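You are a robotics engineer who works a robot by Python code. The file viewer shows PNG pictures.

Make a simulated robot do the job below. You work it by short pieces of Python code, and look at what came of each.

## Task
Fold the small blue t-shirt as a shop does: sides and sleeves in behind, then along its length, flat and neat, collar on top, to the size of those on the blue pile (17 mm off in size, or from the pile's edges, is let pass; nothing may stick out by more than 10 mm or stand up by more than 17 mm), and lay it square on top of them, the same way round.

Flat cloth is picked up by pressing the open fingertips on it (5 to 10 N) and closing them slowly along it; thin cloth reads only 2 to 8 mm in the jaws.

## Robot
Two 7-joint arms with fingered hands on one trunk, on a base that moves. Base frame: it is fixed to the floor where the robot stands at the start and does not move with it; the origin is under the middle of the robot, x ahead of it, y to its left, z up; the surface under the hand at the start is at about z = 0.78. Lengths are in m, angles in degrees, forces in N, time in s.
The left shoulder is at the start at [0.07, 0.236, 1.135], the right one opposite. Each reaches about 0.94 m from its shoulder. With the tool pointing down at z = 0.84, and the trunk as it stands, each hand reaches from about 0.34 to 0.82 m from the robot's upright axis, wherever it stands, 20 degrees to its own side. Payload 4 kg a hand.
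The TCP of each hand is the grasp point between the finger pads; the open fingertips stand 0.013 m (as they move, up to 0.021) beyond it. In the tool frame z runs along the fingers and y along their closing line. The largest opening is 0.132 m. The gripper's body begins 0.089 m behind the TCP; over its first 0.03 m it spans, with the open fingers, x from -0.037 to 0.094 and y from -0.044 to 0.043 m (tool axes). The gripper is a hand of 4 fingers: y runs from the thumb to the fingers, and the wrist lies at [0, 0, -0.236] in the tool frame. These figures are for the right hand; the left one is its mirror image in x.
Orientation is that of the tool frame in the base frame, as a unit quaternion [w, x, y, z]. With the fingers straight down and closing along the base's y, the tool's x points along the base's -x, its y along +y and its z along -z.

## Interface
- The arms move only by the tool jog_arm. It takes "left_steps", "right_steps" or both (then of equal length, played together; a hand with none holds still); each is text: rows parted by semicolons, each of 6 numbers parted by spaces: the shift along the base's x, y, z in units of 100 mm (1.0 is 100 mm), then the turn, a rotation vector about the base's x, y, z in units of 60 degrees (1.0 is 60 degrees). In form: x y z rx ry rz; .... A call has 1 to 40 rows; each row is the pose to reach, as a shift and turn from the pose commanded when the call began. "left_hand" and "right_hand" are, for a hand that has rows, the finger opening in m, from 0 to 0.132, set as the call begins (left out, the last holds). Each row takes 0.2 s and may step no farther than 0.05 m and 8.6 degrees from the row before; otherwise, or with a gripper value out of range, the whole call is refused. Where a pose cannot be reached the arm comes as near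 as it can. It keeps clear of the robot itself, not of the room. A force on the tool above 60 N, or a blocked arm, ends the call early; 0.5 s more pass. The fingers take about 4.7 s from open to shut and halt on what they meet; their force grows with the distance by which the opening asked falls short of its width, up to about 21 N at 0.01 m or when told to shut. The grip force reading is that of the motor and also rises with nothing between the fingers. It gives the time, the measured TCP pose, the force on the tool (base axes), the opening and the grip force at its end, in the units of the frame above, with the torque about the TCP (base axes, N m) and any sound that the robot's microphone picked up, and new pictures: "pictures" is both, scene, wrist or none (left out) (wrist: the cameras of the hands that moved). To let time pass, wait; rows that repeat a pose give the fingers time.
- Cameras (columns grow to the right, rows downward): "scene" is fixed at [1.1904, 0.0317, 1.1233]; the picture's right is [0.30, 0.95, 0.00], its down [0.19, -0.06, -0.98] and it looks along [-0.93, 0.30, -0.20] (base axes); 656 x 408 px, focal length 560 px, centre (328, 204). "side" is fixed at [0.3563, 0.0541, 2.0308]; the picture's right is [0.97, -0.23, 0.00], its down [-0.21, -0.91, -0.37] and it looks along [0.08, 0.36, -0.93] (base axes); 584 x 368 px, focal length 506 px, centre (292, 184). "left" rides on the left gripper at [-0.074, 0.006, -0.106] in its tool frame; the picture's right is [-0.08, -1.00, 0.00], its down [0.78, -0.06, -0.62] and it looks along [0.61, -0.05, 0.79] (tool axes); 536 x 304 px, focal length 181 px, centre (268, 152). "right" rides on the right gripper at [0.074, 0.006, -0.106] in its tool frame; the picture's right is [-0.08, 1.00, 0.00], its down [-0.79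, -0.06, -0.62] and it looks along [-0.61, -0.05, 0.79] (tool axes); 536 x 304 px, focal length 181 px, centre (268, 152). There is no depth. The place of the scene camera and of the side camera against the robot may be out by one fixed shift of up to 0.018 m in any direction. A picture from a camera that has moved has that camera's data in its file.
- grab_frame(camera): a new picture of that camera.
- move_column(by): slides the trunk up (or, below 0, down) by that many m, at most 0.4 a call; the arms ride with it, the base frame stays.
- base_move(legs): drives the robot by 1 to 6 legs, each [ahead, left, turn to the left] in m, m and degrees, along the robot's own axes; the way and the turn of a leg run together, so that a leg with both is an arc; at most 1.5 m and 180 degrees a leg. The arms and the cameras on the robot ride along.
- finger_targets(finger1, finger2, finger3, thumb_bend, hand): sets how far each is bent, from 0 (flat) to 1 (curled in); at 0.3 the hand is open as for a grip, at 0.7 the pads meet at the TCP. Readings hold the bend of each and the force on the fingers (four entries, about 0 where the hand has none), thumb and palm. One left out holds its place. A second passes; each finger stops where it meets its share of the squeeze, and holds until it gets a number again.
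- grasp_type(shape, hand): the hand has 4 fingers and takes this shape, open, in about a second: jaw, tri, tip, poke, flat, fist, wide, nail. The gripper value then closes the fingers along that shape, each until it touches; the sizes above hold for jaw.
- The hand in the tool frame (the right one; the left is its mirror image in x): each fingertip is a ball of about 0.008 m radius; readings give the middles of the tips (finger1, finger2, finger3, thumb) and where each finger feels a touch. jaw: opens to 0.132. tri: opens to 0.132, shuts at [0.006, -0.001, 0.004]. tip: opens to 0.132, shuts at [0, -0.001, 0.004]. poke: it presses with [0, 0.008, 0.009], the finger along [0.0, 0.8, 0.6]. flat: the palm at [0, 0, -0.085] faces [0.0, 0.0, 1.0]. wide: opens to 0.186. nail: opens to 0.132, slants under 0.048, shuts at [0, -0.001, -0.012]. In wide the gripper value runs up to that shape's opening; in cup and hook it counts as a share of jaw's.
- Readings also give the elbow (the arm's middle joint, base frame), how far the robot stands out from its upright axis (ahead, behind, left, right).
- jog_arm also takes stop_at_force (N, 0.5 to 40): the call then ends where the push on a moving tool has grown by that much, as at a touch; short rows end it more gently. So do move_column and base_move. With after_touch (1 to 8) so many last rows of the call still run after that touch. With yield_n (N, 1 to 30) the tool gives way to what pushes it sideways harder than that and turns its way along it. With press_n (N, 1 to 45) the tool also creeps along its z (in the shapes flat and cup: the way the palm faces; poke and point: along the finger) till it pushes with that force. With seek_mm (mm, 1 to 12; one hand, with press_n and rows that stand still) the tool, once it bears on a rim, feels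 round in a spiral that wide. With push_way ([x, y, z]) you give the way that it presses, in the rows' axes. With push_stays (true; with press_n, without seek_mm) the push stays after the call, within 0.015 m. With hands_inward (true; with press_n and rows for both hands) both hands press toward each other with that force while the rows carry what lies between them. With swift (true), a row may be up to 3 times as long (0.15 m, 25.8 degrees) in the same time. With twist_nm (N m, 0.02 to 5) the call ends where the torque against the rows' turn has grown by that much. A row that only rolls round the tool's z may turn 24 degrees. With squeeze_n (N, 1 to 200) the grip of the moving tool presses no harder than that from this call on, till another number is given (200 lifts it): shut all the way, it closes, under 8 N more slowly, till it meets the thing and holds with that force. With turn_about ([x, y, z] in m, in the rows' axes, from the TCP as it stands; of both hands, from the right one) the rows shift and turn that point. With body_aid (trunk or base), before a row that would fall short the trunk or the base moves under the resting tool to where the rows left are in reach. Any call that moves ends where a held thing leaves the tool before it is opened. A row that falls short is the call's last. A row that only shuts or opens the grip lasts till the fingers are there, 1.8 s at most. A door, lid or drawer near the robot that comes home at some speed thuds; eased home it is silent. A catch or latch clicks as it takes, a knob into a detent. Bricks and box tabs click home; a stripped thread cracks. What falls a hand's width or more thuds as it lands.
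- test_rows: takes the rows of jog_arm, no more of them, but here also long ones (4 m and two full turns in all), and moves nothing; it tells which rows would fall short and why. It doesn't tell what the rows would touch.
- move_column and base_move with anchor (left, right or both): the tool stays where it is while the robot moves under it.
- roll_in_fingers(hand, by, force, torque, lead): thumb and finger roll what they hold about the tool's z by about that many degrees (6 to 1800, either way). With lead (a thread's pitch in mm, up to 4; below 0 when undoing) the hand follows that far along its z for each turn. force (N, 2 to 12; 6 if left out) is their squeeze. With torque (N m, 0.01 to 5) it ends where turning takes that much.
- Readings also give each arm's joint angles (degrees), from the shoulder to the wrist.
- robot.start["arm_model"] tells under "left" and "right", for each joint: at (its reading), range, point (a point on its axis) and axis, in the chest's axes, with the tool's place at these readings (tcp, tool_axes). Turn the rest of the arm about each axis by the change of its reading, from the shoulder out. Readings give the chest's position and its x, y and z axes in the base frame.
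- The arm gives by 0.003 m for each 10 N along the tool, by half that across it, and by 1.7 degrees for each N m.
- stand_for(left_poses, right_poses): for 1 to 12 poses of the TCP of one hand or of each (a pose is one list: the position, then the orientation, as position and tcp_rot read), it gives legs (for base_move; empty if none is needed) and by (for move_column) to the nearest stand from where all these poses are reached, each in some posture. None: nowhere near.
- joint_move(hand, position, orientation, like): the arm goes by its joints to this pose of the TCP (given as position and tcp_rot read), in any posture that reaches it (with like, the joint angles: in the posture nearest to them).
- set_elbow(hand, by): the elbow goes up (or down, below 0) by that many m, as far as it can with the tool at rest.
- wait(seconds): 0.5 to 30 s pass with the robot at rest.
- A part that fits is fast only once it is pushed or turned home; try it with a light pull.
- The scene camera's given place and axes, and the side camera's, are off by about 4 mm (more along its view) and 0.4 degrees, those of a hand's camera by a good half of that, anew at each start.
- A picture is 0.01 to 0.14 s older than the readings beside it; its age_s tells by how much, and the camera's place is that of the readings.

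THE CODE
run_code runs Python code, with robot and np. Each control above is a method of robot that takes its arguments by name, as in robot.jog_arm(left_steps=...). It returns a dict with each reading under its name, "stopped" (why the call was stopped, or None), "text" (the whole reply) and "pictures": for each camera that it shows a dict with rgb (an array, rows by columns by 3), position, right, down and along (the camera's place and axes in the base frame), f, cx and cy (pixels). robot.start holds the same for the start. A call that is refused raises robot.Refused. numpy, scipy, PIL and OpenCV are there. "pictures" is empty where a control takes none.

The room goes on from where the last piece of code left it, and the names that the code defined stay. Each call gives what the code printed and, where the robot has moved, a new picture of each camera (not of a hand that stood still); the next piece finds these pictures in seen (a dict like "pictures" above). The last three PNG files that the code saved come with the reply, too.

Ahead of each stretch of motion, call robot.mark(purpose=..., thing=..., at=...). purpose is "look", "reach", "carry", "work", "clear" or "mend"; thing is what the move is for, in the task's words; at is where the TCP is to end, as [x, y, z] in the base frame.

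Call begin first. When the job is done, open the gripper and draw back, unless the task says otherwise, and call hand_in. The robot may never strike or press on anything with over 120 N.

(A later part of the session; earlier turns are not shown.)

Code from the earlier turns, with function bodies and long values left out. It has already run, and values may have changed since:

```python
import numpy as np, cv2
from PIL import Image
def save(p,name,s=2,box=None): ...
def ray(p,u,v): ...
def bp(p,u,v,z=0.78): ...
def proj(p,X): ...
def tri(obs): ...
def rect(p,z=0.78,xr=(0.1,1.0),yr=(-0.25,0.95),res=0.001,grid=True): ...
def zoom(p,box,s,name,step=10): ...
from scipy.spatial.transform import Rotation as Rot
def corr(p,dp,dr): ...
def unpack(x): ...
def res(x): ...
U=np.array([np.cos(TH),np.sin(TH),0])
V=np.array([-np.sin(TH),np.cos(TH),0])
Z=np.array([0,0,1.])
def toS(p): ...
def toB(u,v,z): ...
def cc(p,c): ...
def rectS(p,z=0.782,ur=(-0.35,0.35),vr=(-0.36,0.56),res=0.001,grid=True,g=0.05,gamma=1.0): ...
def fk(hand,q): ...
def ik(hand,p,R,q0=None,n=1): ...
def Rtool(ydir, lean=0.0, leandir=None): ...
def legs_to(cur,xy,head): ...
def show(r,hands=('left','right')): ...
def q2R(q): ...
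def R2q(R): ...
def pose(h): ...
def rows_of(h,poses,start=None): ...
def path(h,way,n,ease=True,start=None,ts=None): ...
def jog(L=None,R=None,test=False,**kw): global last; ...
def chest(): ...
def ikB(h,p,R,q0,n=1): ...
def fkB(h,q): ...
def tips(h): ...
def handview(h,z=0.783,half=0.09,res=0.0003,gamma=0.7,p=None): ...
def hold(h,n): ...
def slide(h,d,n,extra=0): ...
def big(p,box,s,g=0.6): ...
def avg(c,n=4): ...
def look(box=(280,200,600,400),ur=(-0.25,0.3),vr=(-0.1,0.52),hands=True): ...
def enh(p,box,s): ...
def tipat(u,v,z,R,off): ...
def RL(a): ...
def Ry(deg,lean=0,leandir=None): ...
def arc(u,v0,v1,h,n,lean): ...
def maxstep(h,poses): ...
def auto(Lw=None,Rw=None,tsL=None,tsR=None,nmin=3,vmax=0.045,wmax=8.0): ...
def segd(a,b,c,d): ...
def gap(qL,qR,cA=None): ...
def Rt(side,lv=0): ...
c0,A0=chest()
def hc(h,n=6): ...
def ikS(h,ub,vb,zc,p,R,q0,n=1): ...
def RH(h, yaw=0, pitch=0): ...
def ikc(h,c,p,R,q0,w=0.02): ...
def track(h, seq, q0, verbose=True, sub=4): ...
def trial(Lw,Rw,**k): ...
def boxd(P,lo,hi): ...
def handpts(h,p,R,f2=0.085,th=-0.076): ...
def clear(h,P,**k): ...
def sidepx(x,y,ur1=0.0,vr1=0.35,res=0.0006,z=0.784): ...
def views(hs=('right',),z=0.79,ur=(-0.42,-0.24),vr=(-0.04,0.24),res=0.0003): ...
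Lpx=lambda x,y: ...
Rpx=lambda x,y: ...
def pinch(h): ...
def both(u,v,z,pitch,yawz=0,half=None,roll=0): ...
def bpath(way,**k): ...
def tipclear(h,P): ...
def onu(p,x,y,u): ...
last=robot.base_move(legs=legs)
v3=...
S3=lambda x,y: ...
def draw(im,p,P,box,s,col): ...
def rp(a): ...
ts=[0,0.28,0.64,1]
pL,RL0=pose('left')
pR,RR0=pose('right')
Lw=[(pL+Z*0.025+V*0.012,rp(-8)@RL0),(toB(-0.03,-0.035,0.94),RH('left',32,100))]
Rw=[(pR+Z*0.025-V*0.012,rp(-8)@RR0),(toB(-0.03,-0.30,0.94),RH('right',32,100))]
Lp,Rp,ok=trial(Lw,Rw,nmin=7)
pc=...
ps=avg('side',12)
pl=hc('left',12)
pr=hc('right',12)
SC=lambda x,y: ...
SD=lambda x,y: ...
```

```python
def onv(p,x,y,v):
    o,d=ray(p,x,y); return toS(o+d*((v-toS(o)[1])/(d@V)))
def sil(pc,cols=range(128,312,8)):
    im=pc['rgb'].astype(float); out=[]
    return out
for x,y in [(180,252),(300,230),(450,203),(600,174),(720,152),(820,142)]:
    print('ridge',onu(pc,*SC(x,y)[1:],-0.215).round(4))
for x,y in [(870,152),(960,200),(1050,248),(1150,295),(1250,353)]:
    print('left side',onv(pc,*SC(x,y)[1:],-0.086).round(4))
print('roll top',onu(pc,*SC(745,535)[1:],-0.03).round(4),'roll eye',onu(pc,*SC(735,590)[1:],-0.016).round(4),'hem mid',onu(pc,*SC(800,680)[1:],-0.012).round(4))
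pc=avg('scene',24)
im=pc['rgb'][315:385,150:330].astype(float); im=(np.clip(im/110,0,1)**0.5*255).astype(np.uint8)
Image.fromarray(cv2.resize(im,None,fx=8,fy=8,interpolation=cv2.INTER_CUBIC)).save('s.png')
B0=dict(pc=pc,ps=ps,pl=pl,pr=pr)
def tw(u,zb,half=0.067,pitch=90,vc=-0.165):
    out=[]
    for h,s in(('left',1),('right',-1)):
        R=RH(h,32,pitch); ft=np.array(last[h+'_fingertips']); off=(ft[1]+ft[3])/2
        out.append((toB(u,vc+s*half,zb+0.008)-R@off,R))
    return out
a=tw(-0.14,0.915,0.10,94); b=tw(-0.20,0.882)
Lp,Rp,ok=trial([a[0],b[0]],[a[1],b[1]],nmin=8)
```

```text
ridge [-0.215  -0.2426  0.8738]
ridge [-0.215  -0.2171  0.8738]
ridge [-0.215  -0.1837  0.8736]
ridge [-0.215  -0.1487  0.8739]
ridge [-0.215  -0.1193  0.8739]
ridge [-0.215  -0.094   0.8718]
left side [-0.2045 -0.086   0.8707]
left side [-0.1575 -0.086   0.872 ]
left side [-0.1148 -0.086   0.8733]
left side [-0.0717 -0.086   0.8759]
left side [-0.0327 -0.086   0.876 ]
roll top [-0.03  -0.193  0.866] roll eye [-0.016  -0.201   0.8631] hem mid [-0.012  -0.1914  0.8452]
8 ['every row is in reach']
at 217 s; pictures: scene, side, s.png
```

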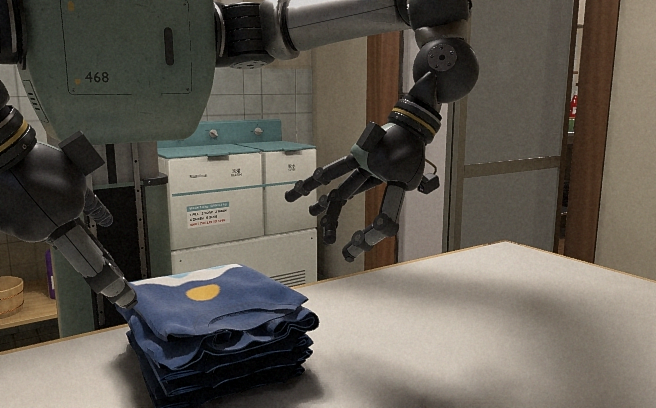

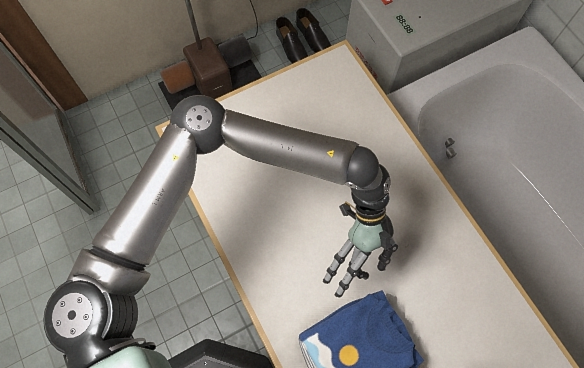

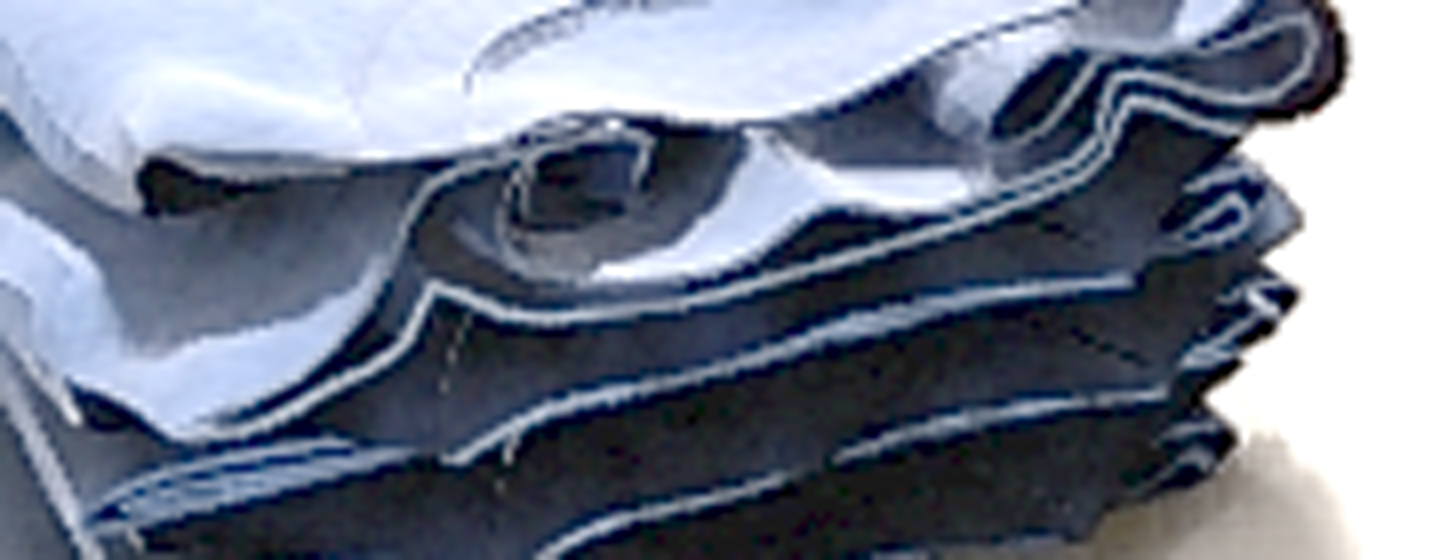

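```python
robot.mark(purpose='work',thing='small blue t-shirt',at=list(tw(-0.20,0.848)[1][0]))
jog(Lp,Rp)
if not last['stopped']:
    jog(slide('left',-Z*0.04,8),slide('right',-Z*0.04,8),stop_at_force=3)
print(tips('left')[[1,3]].round(4),tips('right')[[1,3]].round(4))
def v4():
    global ps,pc,pl,pr
    ps=avg('side',10); pc=avg('scene',10); pl=hc('left',6); pr=hc('right',6)
    Image.fromarray(big(pc,(100,240,340,408),6,0.55)).save('s.png')
    Image.fromarray(rectS(ps,z=0.865,res=0.0003,ur=(-0.27,0.02),vr=(-0.29,-0.05),g=0.02,gamma=0.7)).save('r1.png')
    Image.fromarray(np.vstack([big(pl,(100,0,536,200),3,0.55),big(pr,(0,0,436,200),3,0.55)])).save('z1.png')
v4()
```

```text
t 220.2 stopped None base [0.0706, -0.0148, 16.1] chest [0.07, -0.0143, 1.215]
left S [-0.2008 -0.0956  0.8939] F [2.5, -1.4, 2.7] w 0.0243 gf 0.1 ff [0.1, 0.0, 0.0, 0.0, 0.0, 0.1] q [94.6, 50.7, -107.2, 130.3, -46.5, 0.5, -13.8]
right S [-0.2006 -0.2343  0.8941] F [-0.2, 0.4, 0.2] w 0.024 gf 0.1 ff [0.1, 0.0, 0.0, 0.0, 0.0, 0.0] q [89.1, 56.6, -100.4, 131.5, -51.4, 0.8, -16.5]
t 222.3 stopped stopped in row 8 (right hand): the force on the tool changed by as much as was asked; the commanded pose now lies on the row's line, as far along as the tool got base [0.0707, -0.0147, 16.1] chest [0.0698, -0.0143, 1.215]
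left S [-0.2004 -0.0959  0.8648] F [0.6, -0.2, 1.8] w 0.024 gf 0.1 ff [0.0, 0.1, 0.0, 0.0, 0.0, 0.0] q [90.6, 49.9, -108.5, 128.1, -44.5, -2.2, -17.4]
right S [-0.2008 -0.2345  0.8647] F [0.7, 0.7, 2.5] w 0.0235 gf 0.1 ff [0.0, 0.1, 0.1, 0.1, 0.0, 0.0] q [85.1, 56.0, -101.8, 129.4, -49.0, -2.0, -20.4]
[[-0.2209 -0.0988  0.8606]
 [-0.1801 -0.0972  0.8623]] [[-0.2191 -0.2319  0.8602]
 [-0.1778 -0.2322  0.8615]]
at 222 s; pictures: scene, right, left, side, s.png, r1.png, z1.png
```

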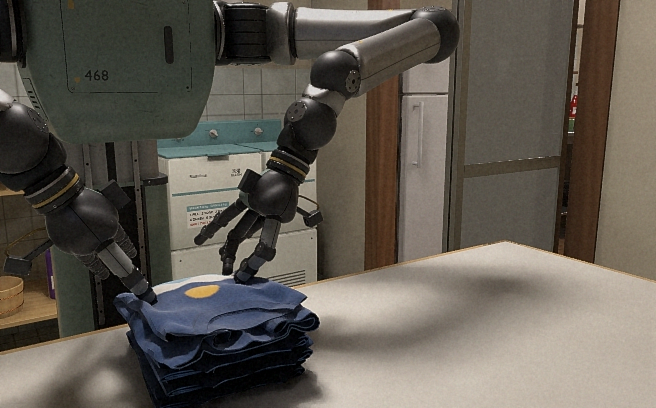

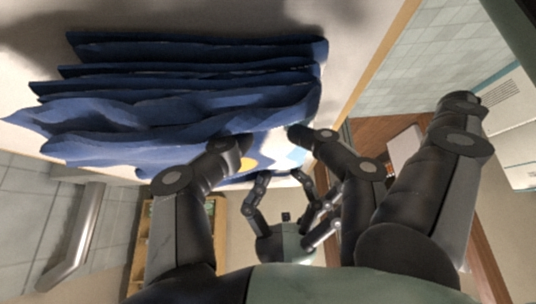

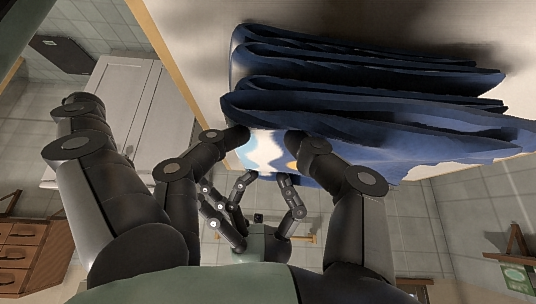

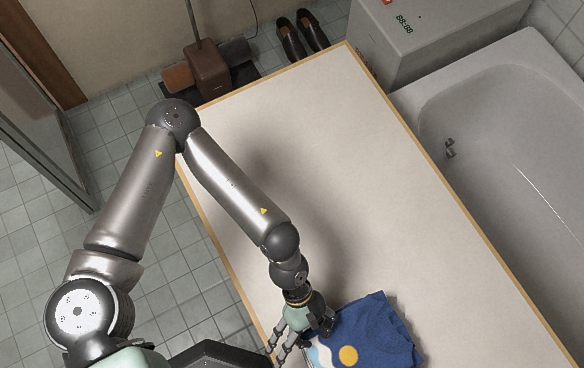

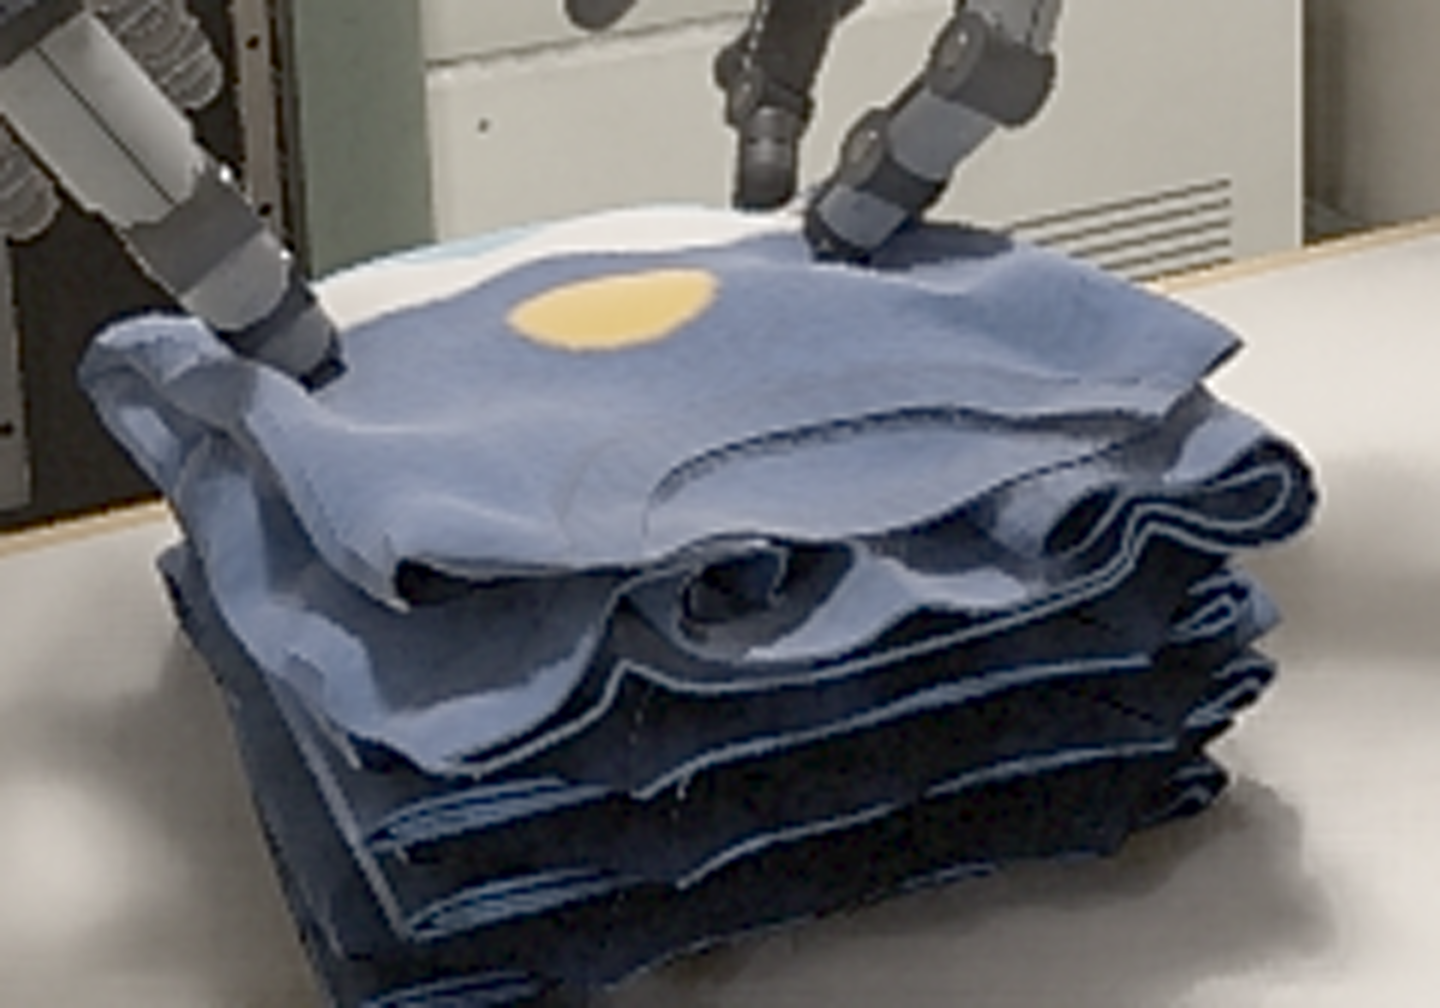

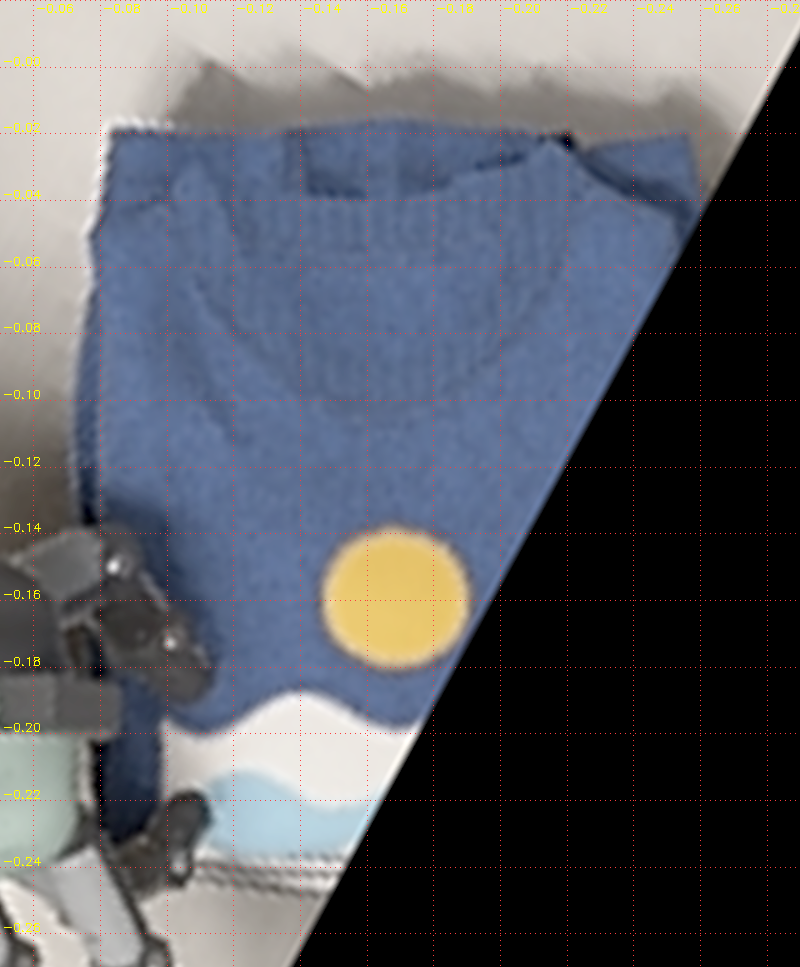

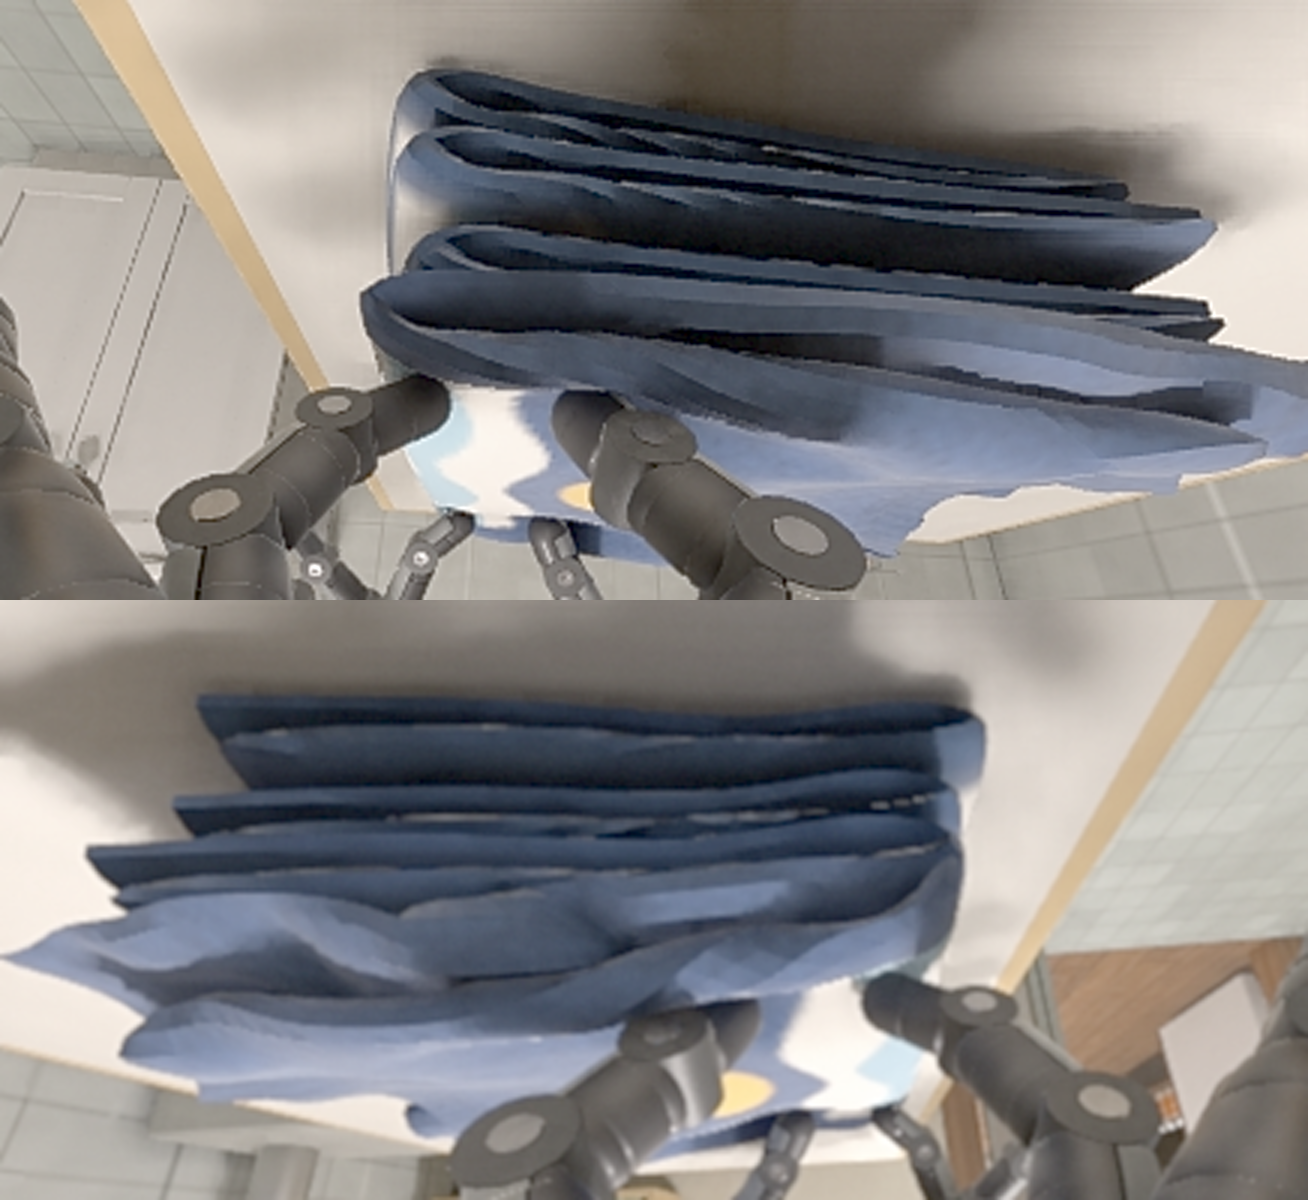

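```python
B1=dict(pc=pc,ps=ps,pl=pl,pr=pr)
robot.mark(purpose='work',thing='small blue t-shirt',at=list(pose('right')[0]-U*0.02))
jog(slide('left',-U*0.008,4),slide('right',-U*0.008,4))
print(tips('left')[[1,3]].round(4),tips('right')[[1,3]].round(4))
v4()
def cmp(B,name='r1.png'):
    f=lambda p:rectS(p,z=0.865,res=0.0003,ur=(-0.27,0.02),vr=(-0.27,-0.06),g=0.02,gamma=0.7)
    Image.fromarray(np.hstack([f(B['ps']),f(ps)])).save(name)
cmp(B1)
```

```text
t 223.6 stopped None base [0.0707, -0.0148, 16.1] chest [0.0698, -0.0143, 1.2151]
left S [-0.2084 -0.0949  0.8644] F [0.9, -0.2, 1.6] w 0.0232 gf 0.1 ff [0.0, 0.0, 0.0, 0.0, 0.0, 0.0] q [90.3, 50.5, -108.6, 129.5, -44.5, -3.3, -17.1]
right S [-0.2096 -0.2347  0.8647] F [1.2, 0.4, 2.5] w 0.0238 gf 0.1 ff [0.0, 0.0, 0.0, 0.0, 0.0, 0.0] q [84.8, 56.6, -101.8, 130.9, -49.0, -3.0, -19.9]
[[-0.2288 -0.0978  0.8602]
 [-0.1859 -0.097   0.861 ]] [[-0.2293 -0.2319  0.8605]
 [-0.1866 -0.2324  0.8614]]
at 224 s; pictures: scene, right, left, side, s.png, z1.png, r1.png
```

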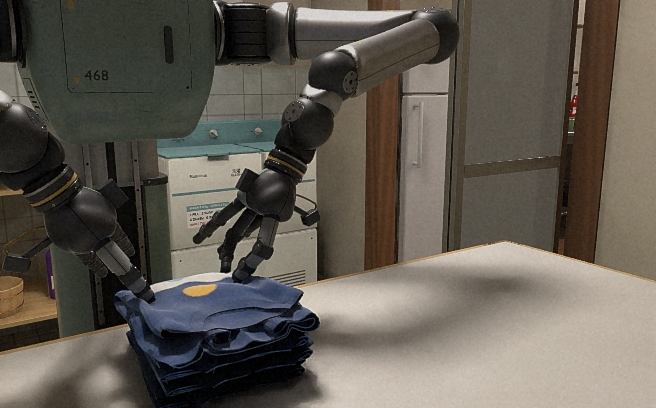

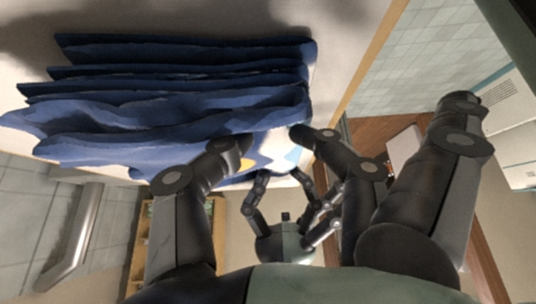

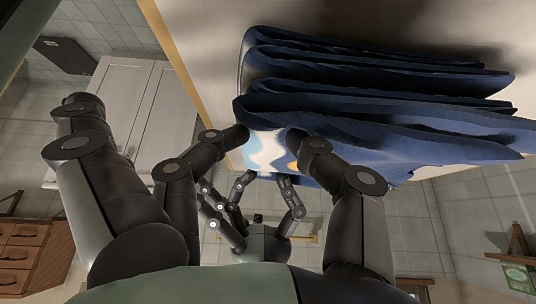

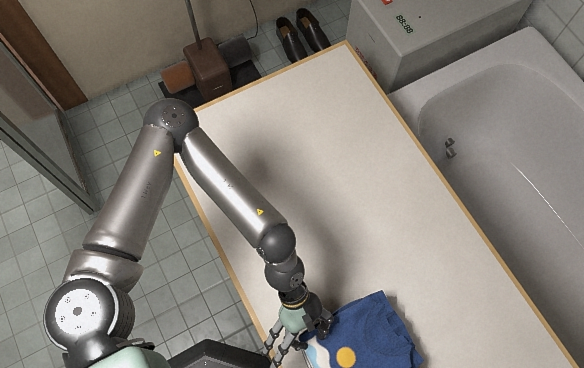

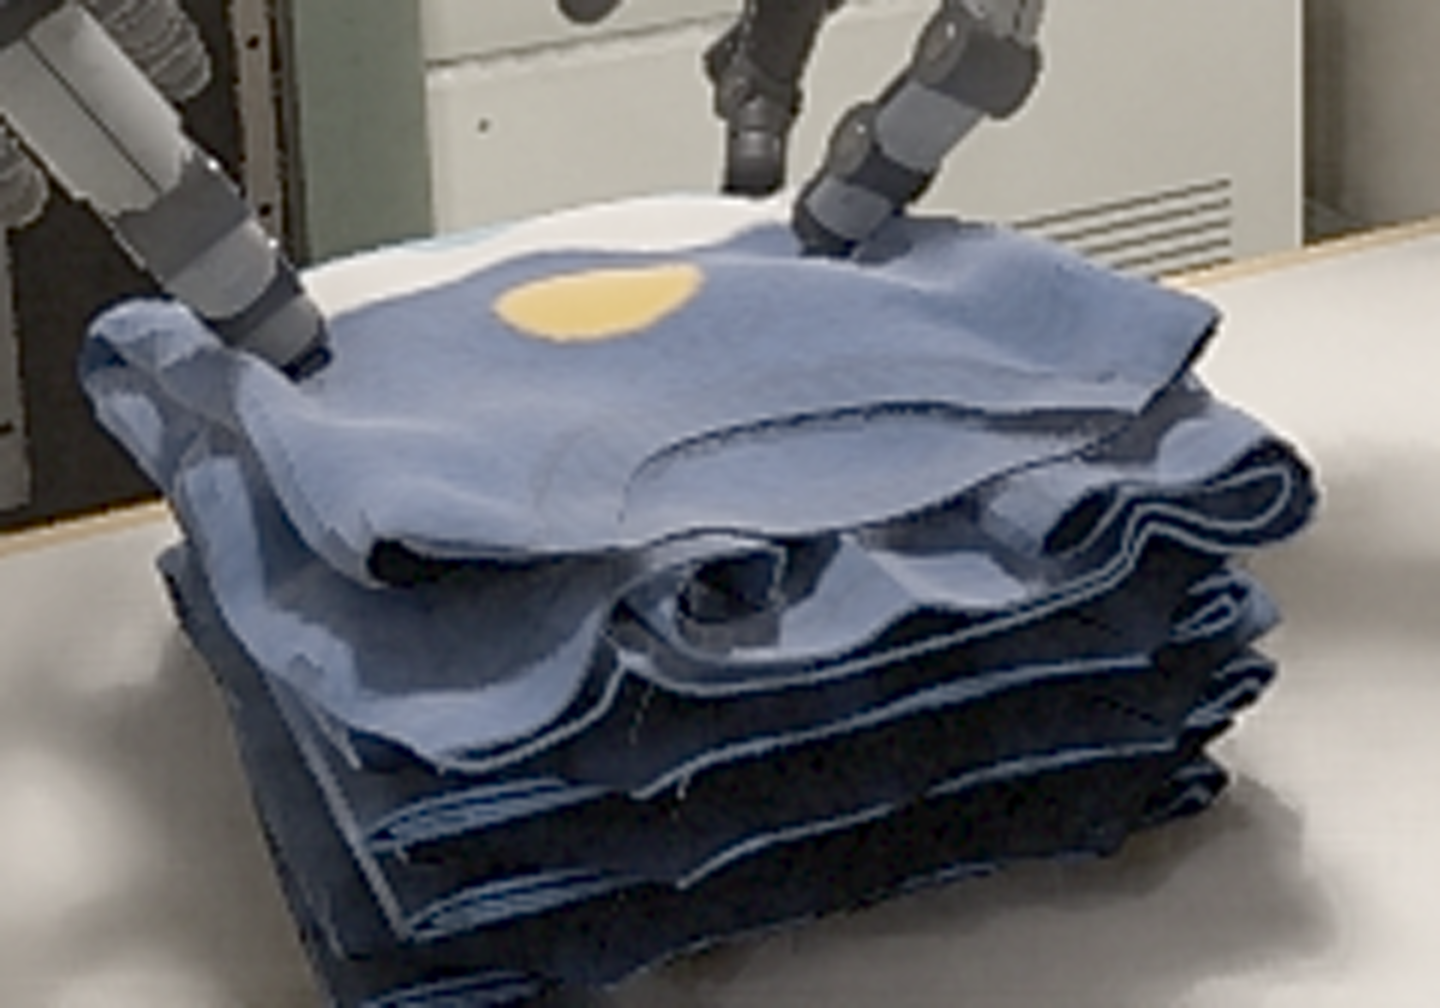

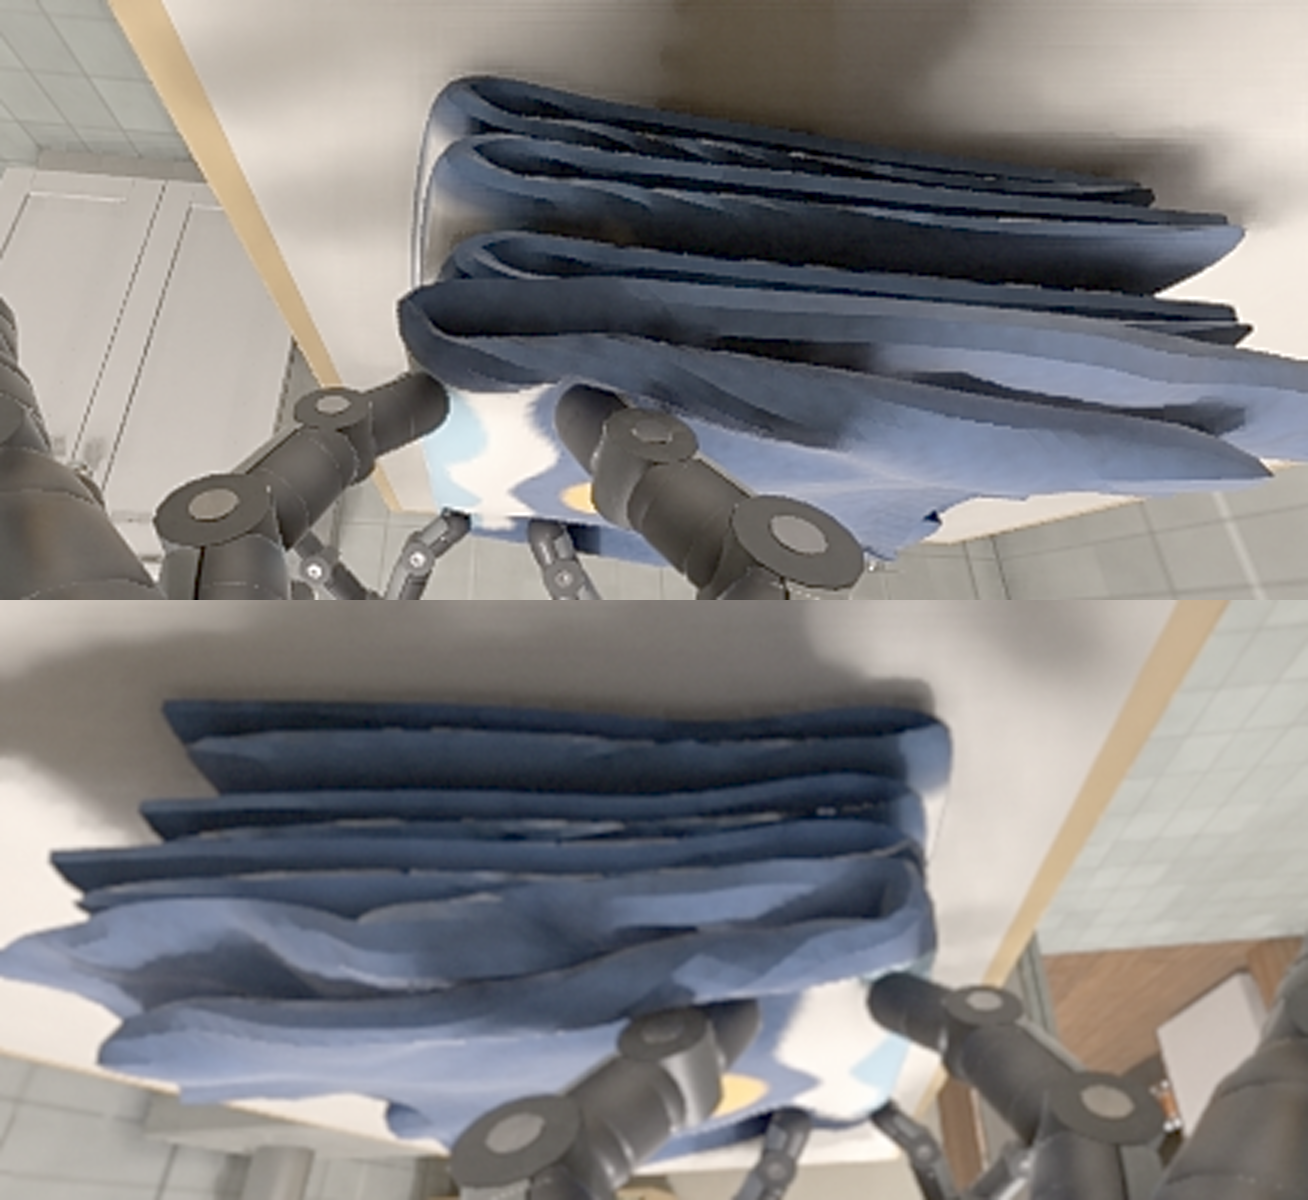

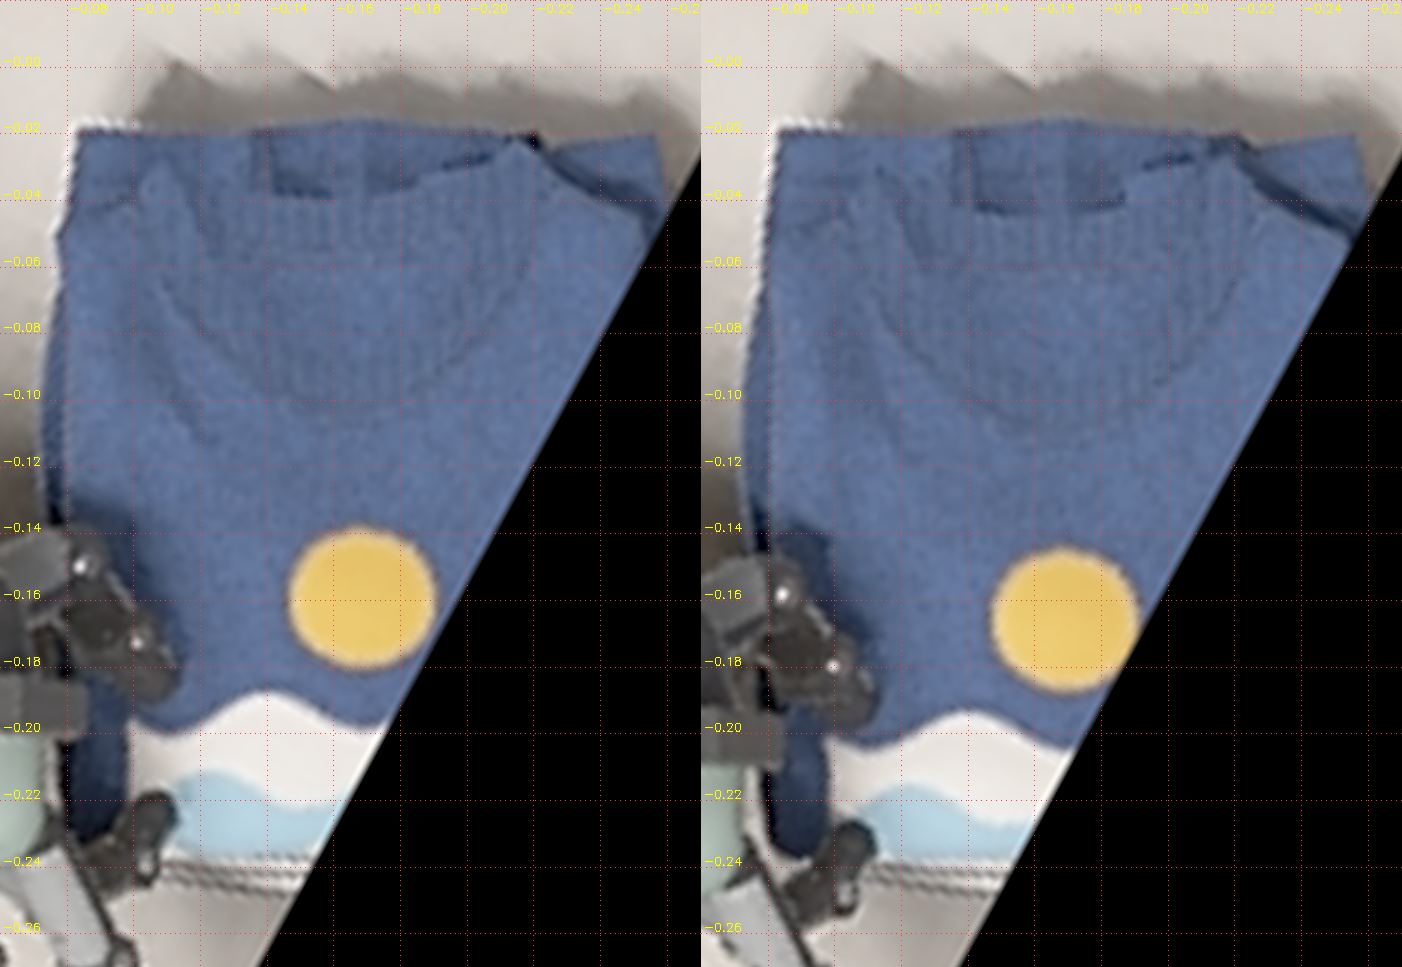

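```python
B2=dict(pc=pc,ps=ps,pl=pl,pr=pr)
robot.mark(purpose='mend',thing='small blue t-shirt',at=list(pose('right')[0]+U*0.03))
jog(slide('left',U*0.020,8),slide('right',U*0.020,8))
print(tips('left')[[1,3]].round(4),tips('right')[[1,3]].round(4))
v4(); cmp(B0)
```

```text
t 225.8 stopped None base [0.0707, -0.0148, 16.1] chest [0.0696, -0.0144, 1.2151]
left S [-0.1895 -0.095   0.8644] F [-1.1, -0.7, 1.3] w 0.0246 gf 0.0 ff [0.0, 0.0, 0.0, 0.0, 0.0, 0.0] q [90.4, 49.4, -107.9, 126.0, -44.8, -0.9, -18.3]
right S [-0.1901 -0.2346  0.8651] F [-0.3, -0.2, 1.3] w 0.0243 gf 0.0 ff [0.1, 0.1, 0.1, 0.0, 0.0, 0.0] q [85.1, 55.3, -101.1, 127.4, -49.5, -0.7, -21.1]
[[-0.21   -0.0979  0.8603]
 [-0.169  -0.0978  0.8606]] [[-0.2092 -0.2311  0.8601]
 [-0.1679 -0.2327  0.8621]]
at 227 s; pictures: scene, right, left, side, s.png, z1.png, r1.png
```

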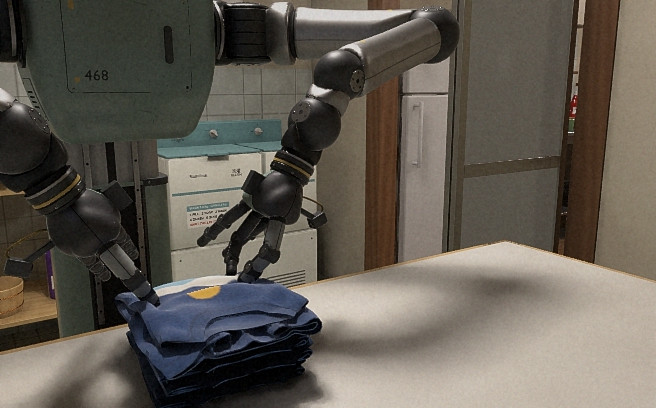

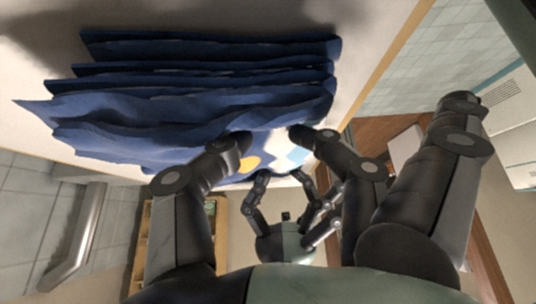

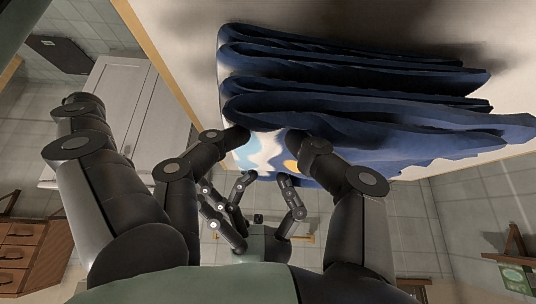

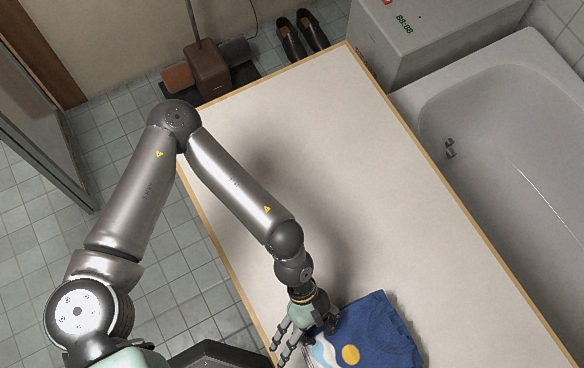

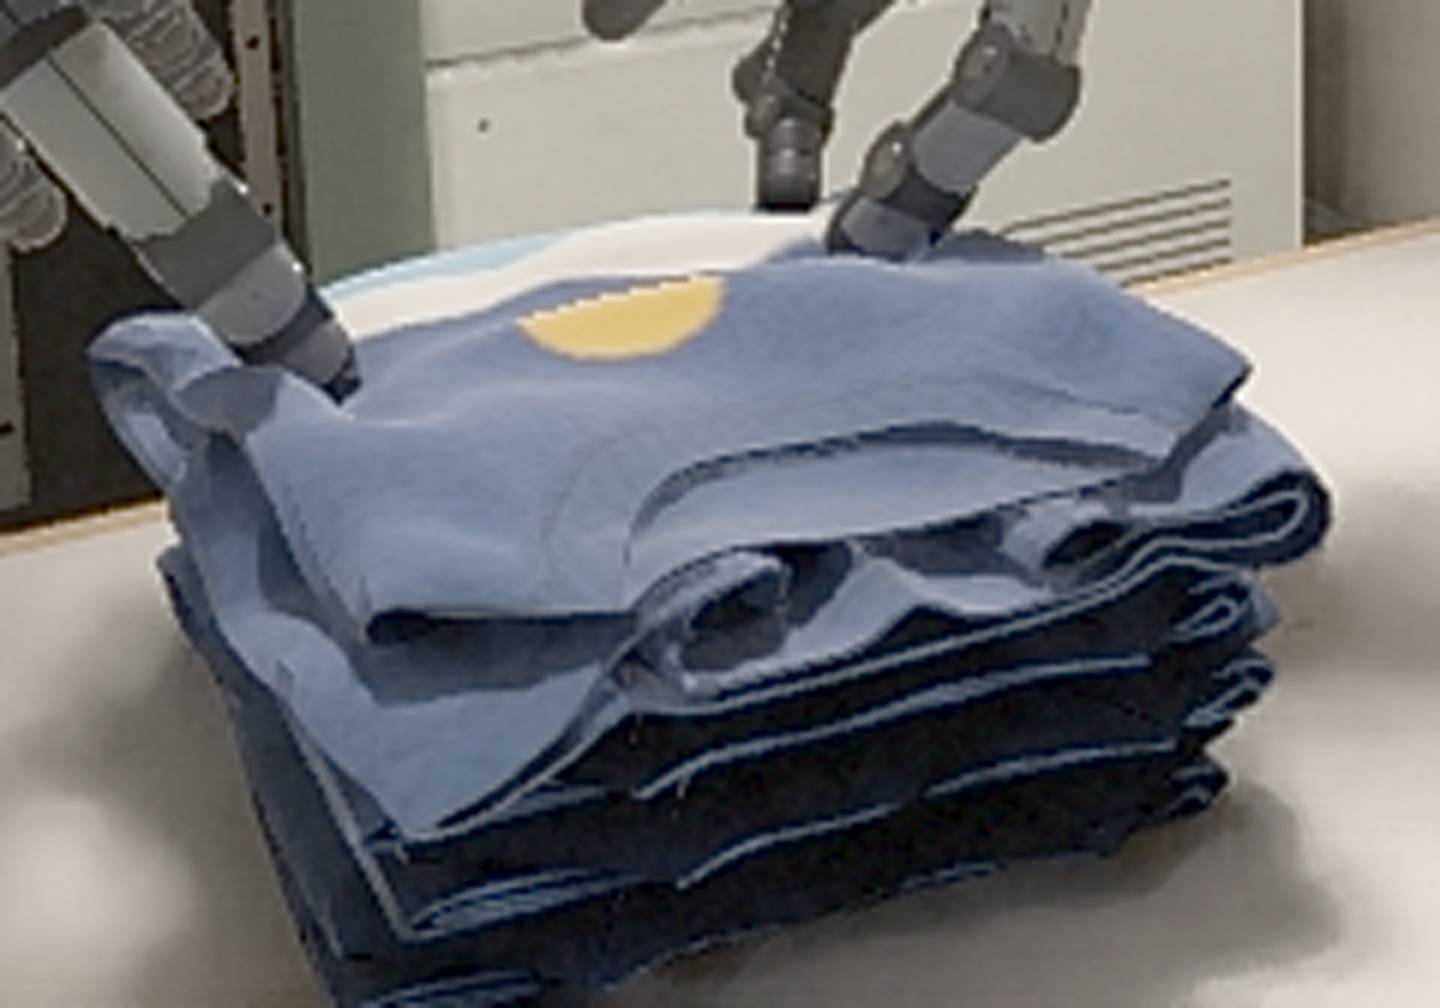

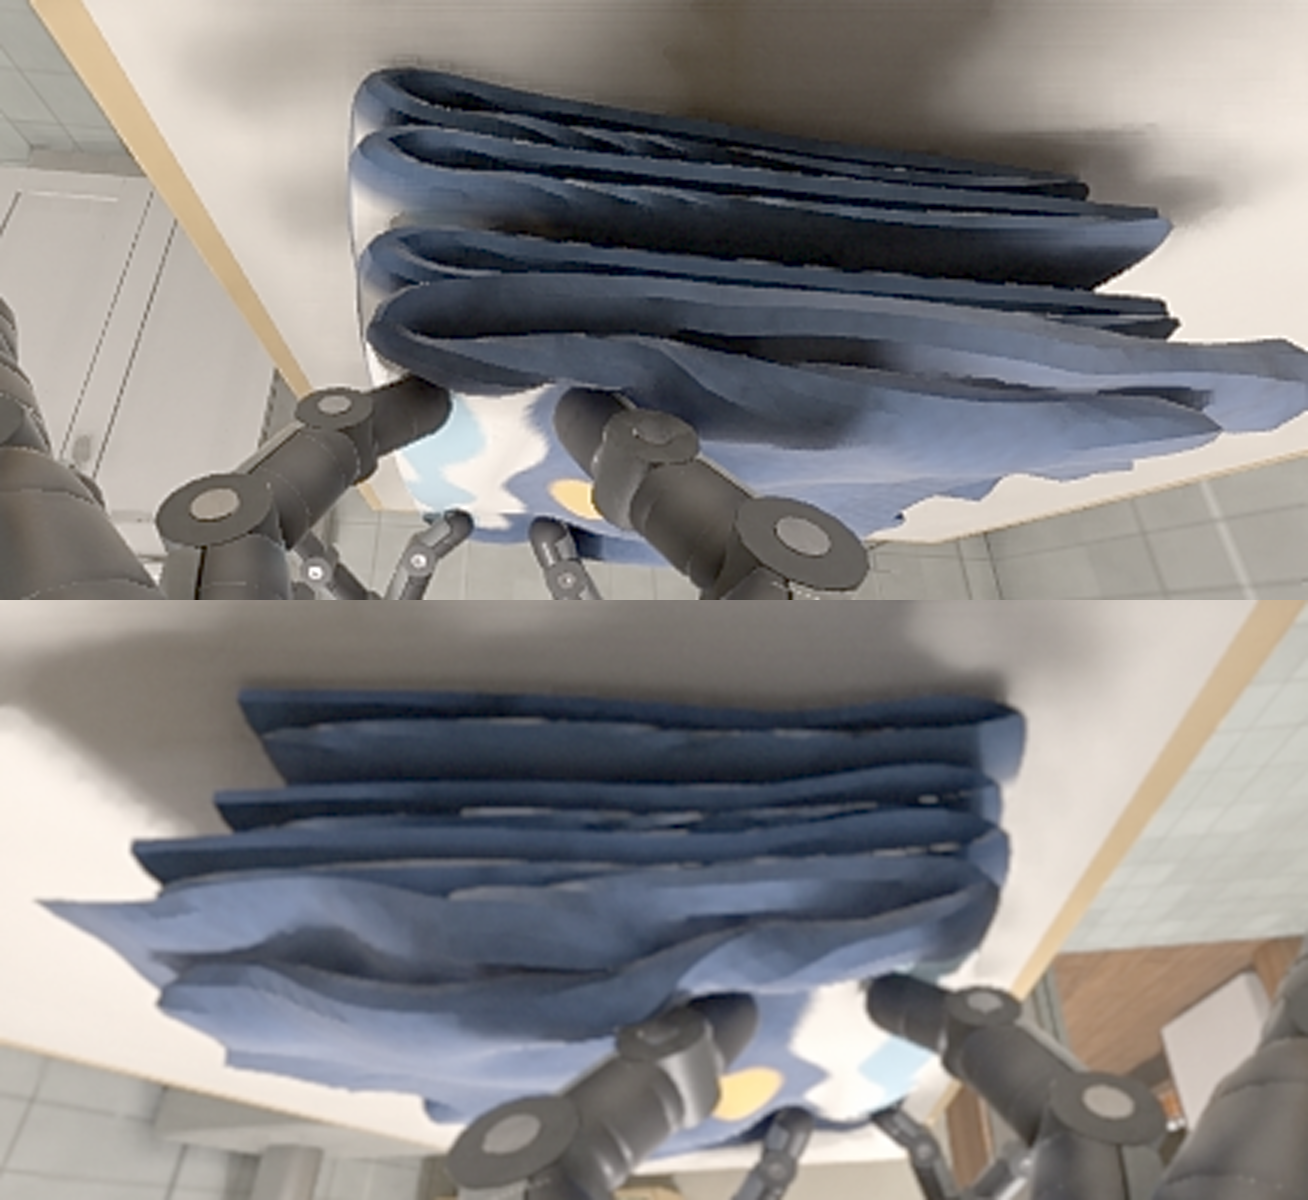

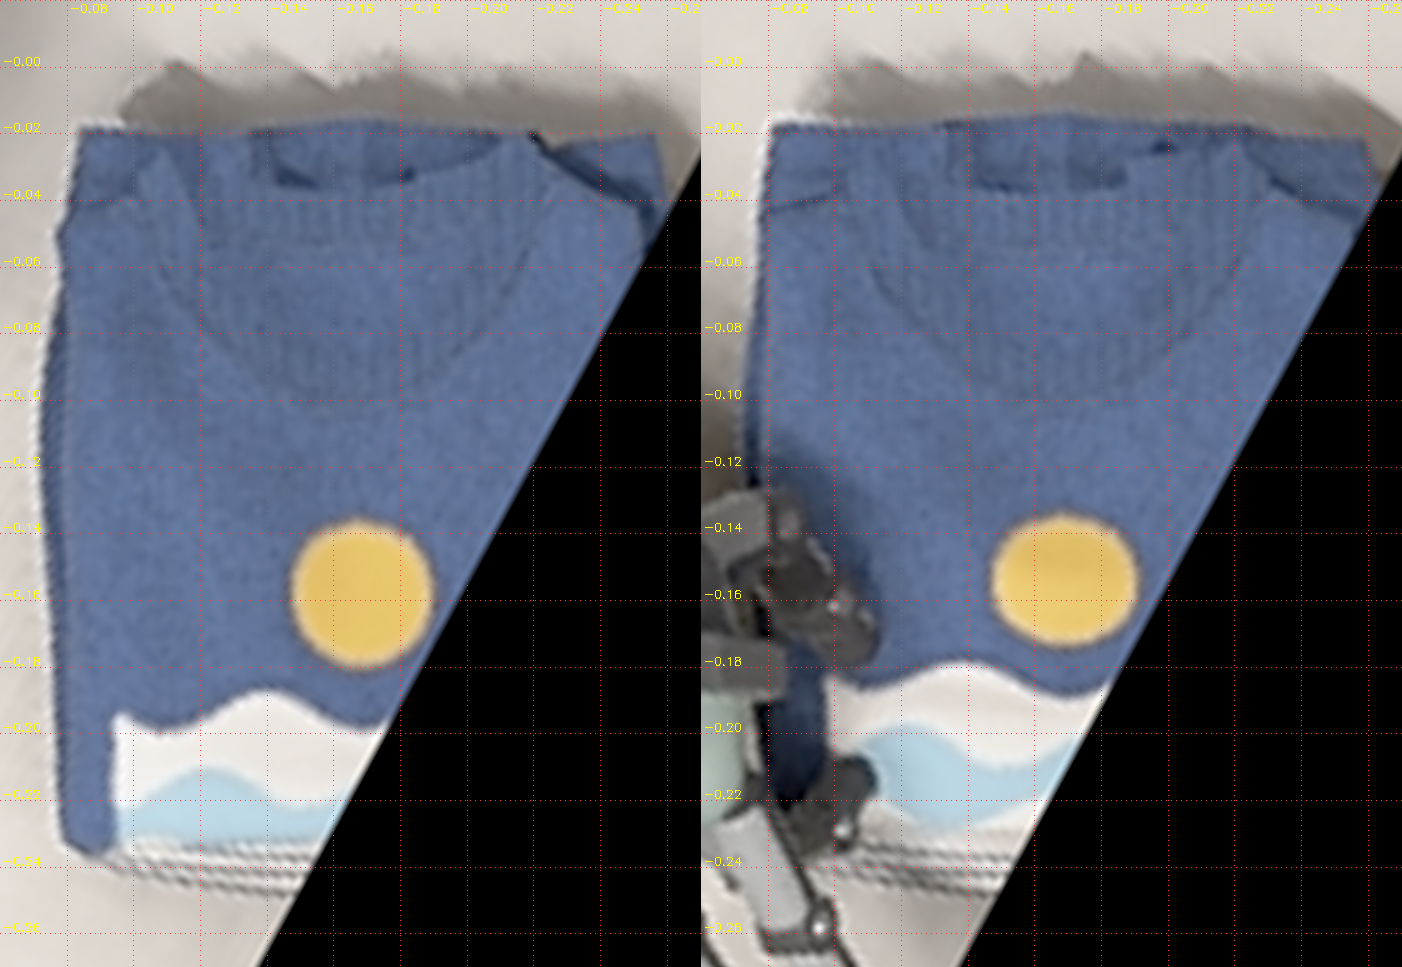

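```python
B3=dict(pc=pc,ps=ps,pl=pl,pr=pr)
pL,RL0=pose('left'); pR,RR0=pose('right')
a=tw(-0.135,0.895); b=tw(-0.082,0.880,half=0.068,vc=-0.1665)
robot.mark(purpose='mend',thing='small blue t-shirt',at=list(tw(-0.06,0.855)[1][0]))
Lw=[(pL+Z*0.028,RL0),a[0],b[0]]; Rw=[(pR+Z*0.028,RR0),a[1],b[1]]
Lp,Rp,ok=trial(Lw,Rw,nmin=10)
jog(Lp,Rp)
if last['stopped']:
    pL,RL0=pose('left'); pR,RR0=pose('right')
    Lw=[(np.r_[pL[:2],0.895],RL0),a[0],b[0]]; Rw=[(np.r_[pR[:2],0.895],RR0),a[1],b[1]]
    Lp,Rp=auto(Lw,Rw,nmin=8); jog(Lp,Rp)
print(tips('left')[[1,3]].round(4),tips('right')[[1,3]].round(4))
v4(); cmp(B0)
```

```text
10 ['every row is in reach']
t 229.3 stopped None base [0.0707, -0.0148, 16.1] chest [0.0707, -0.0141, 1.2174]
left S [-0.0813 -0.0961  0.8919] F [-0.2, -0.1, 0.1] w 0.0246 gf 0.0 ff [0.0, 0.0, 0.0, 0.0, 0.0, 0.0] q [93.8, 42.2, -105.9, 106.3, -46.9, 13.0, -24.0]
right S [-0.083  -0.2366  0.891 ] F [-0.5, -0.1, 0.1] w 0.0232 gf 0.0 ff [0.0, 0.1, 0.0, 0.0, 0.0, 0.1] q [89.0, 47.3, -98.8, 107.4, -53.2, 12.0, -27.6]
[[-0.1018 -0.099   0.8878]
 [-0.0596 -0.0975  0.8903]] [[-0.1036 -0.2342  0.8862]
 [-0.0609 -0.2346  0.8874]]
at 229 s; pictures: scene, right, left, side, s.png, z1.png, r1.png
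```

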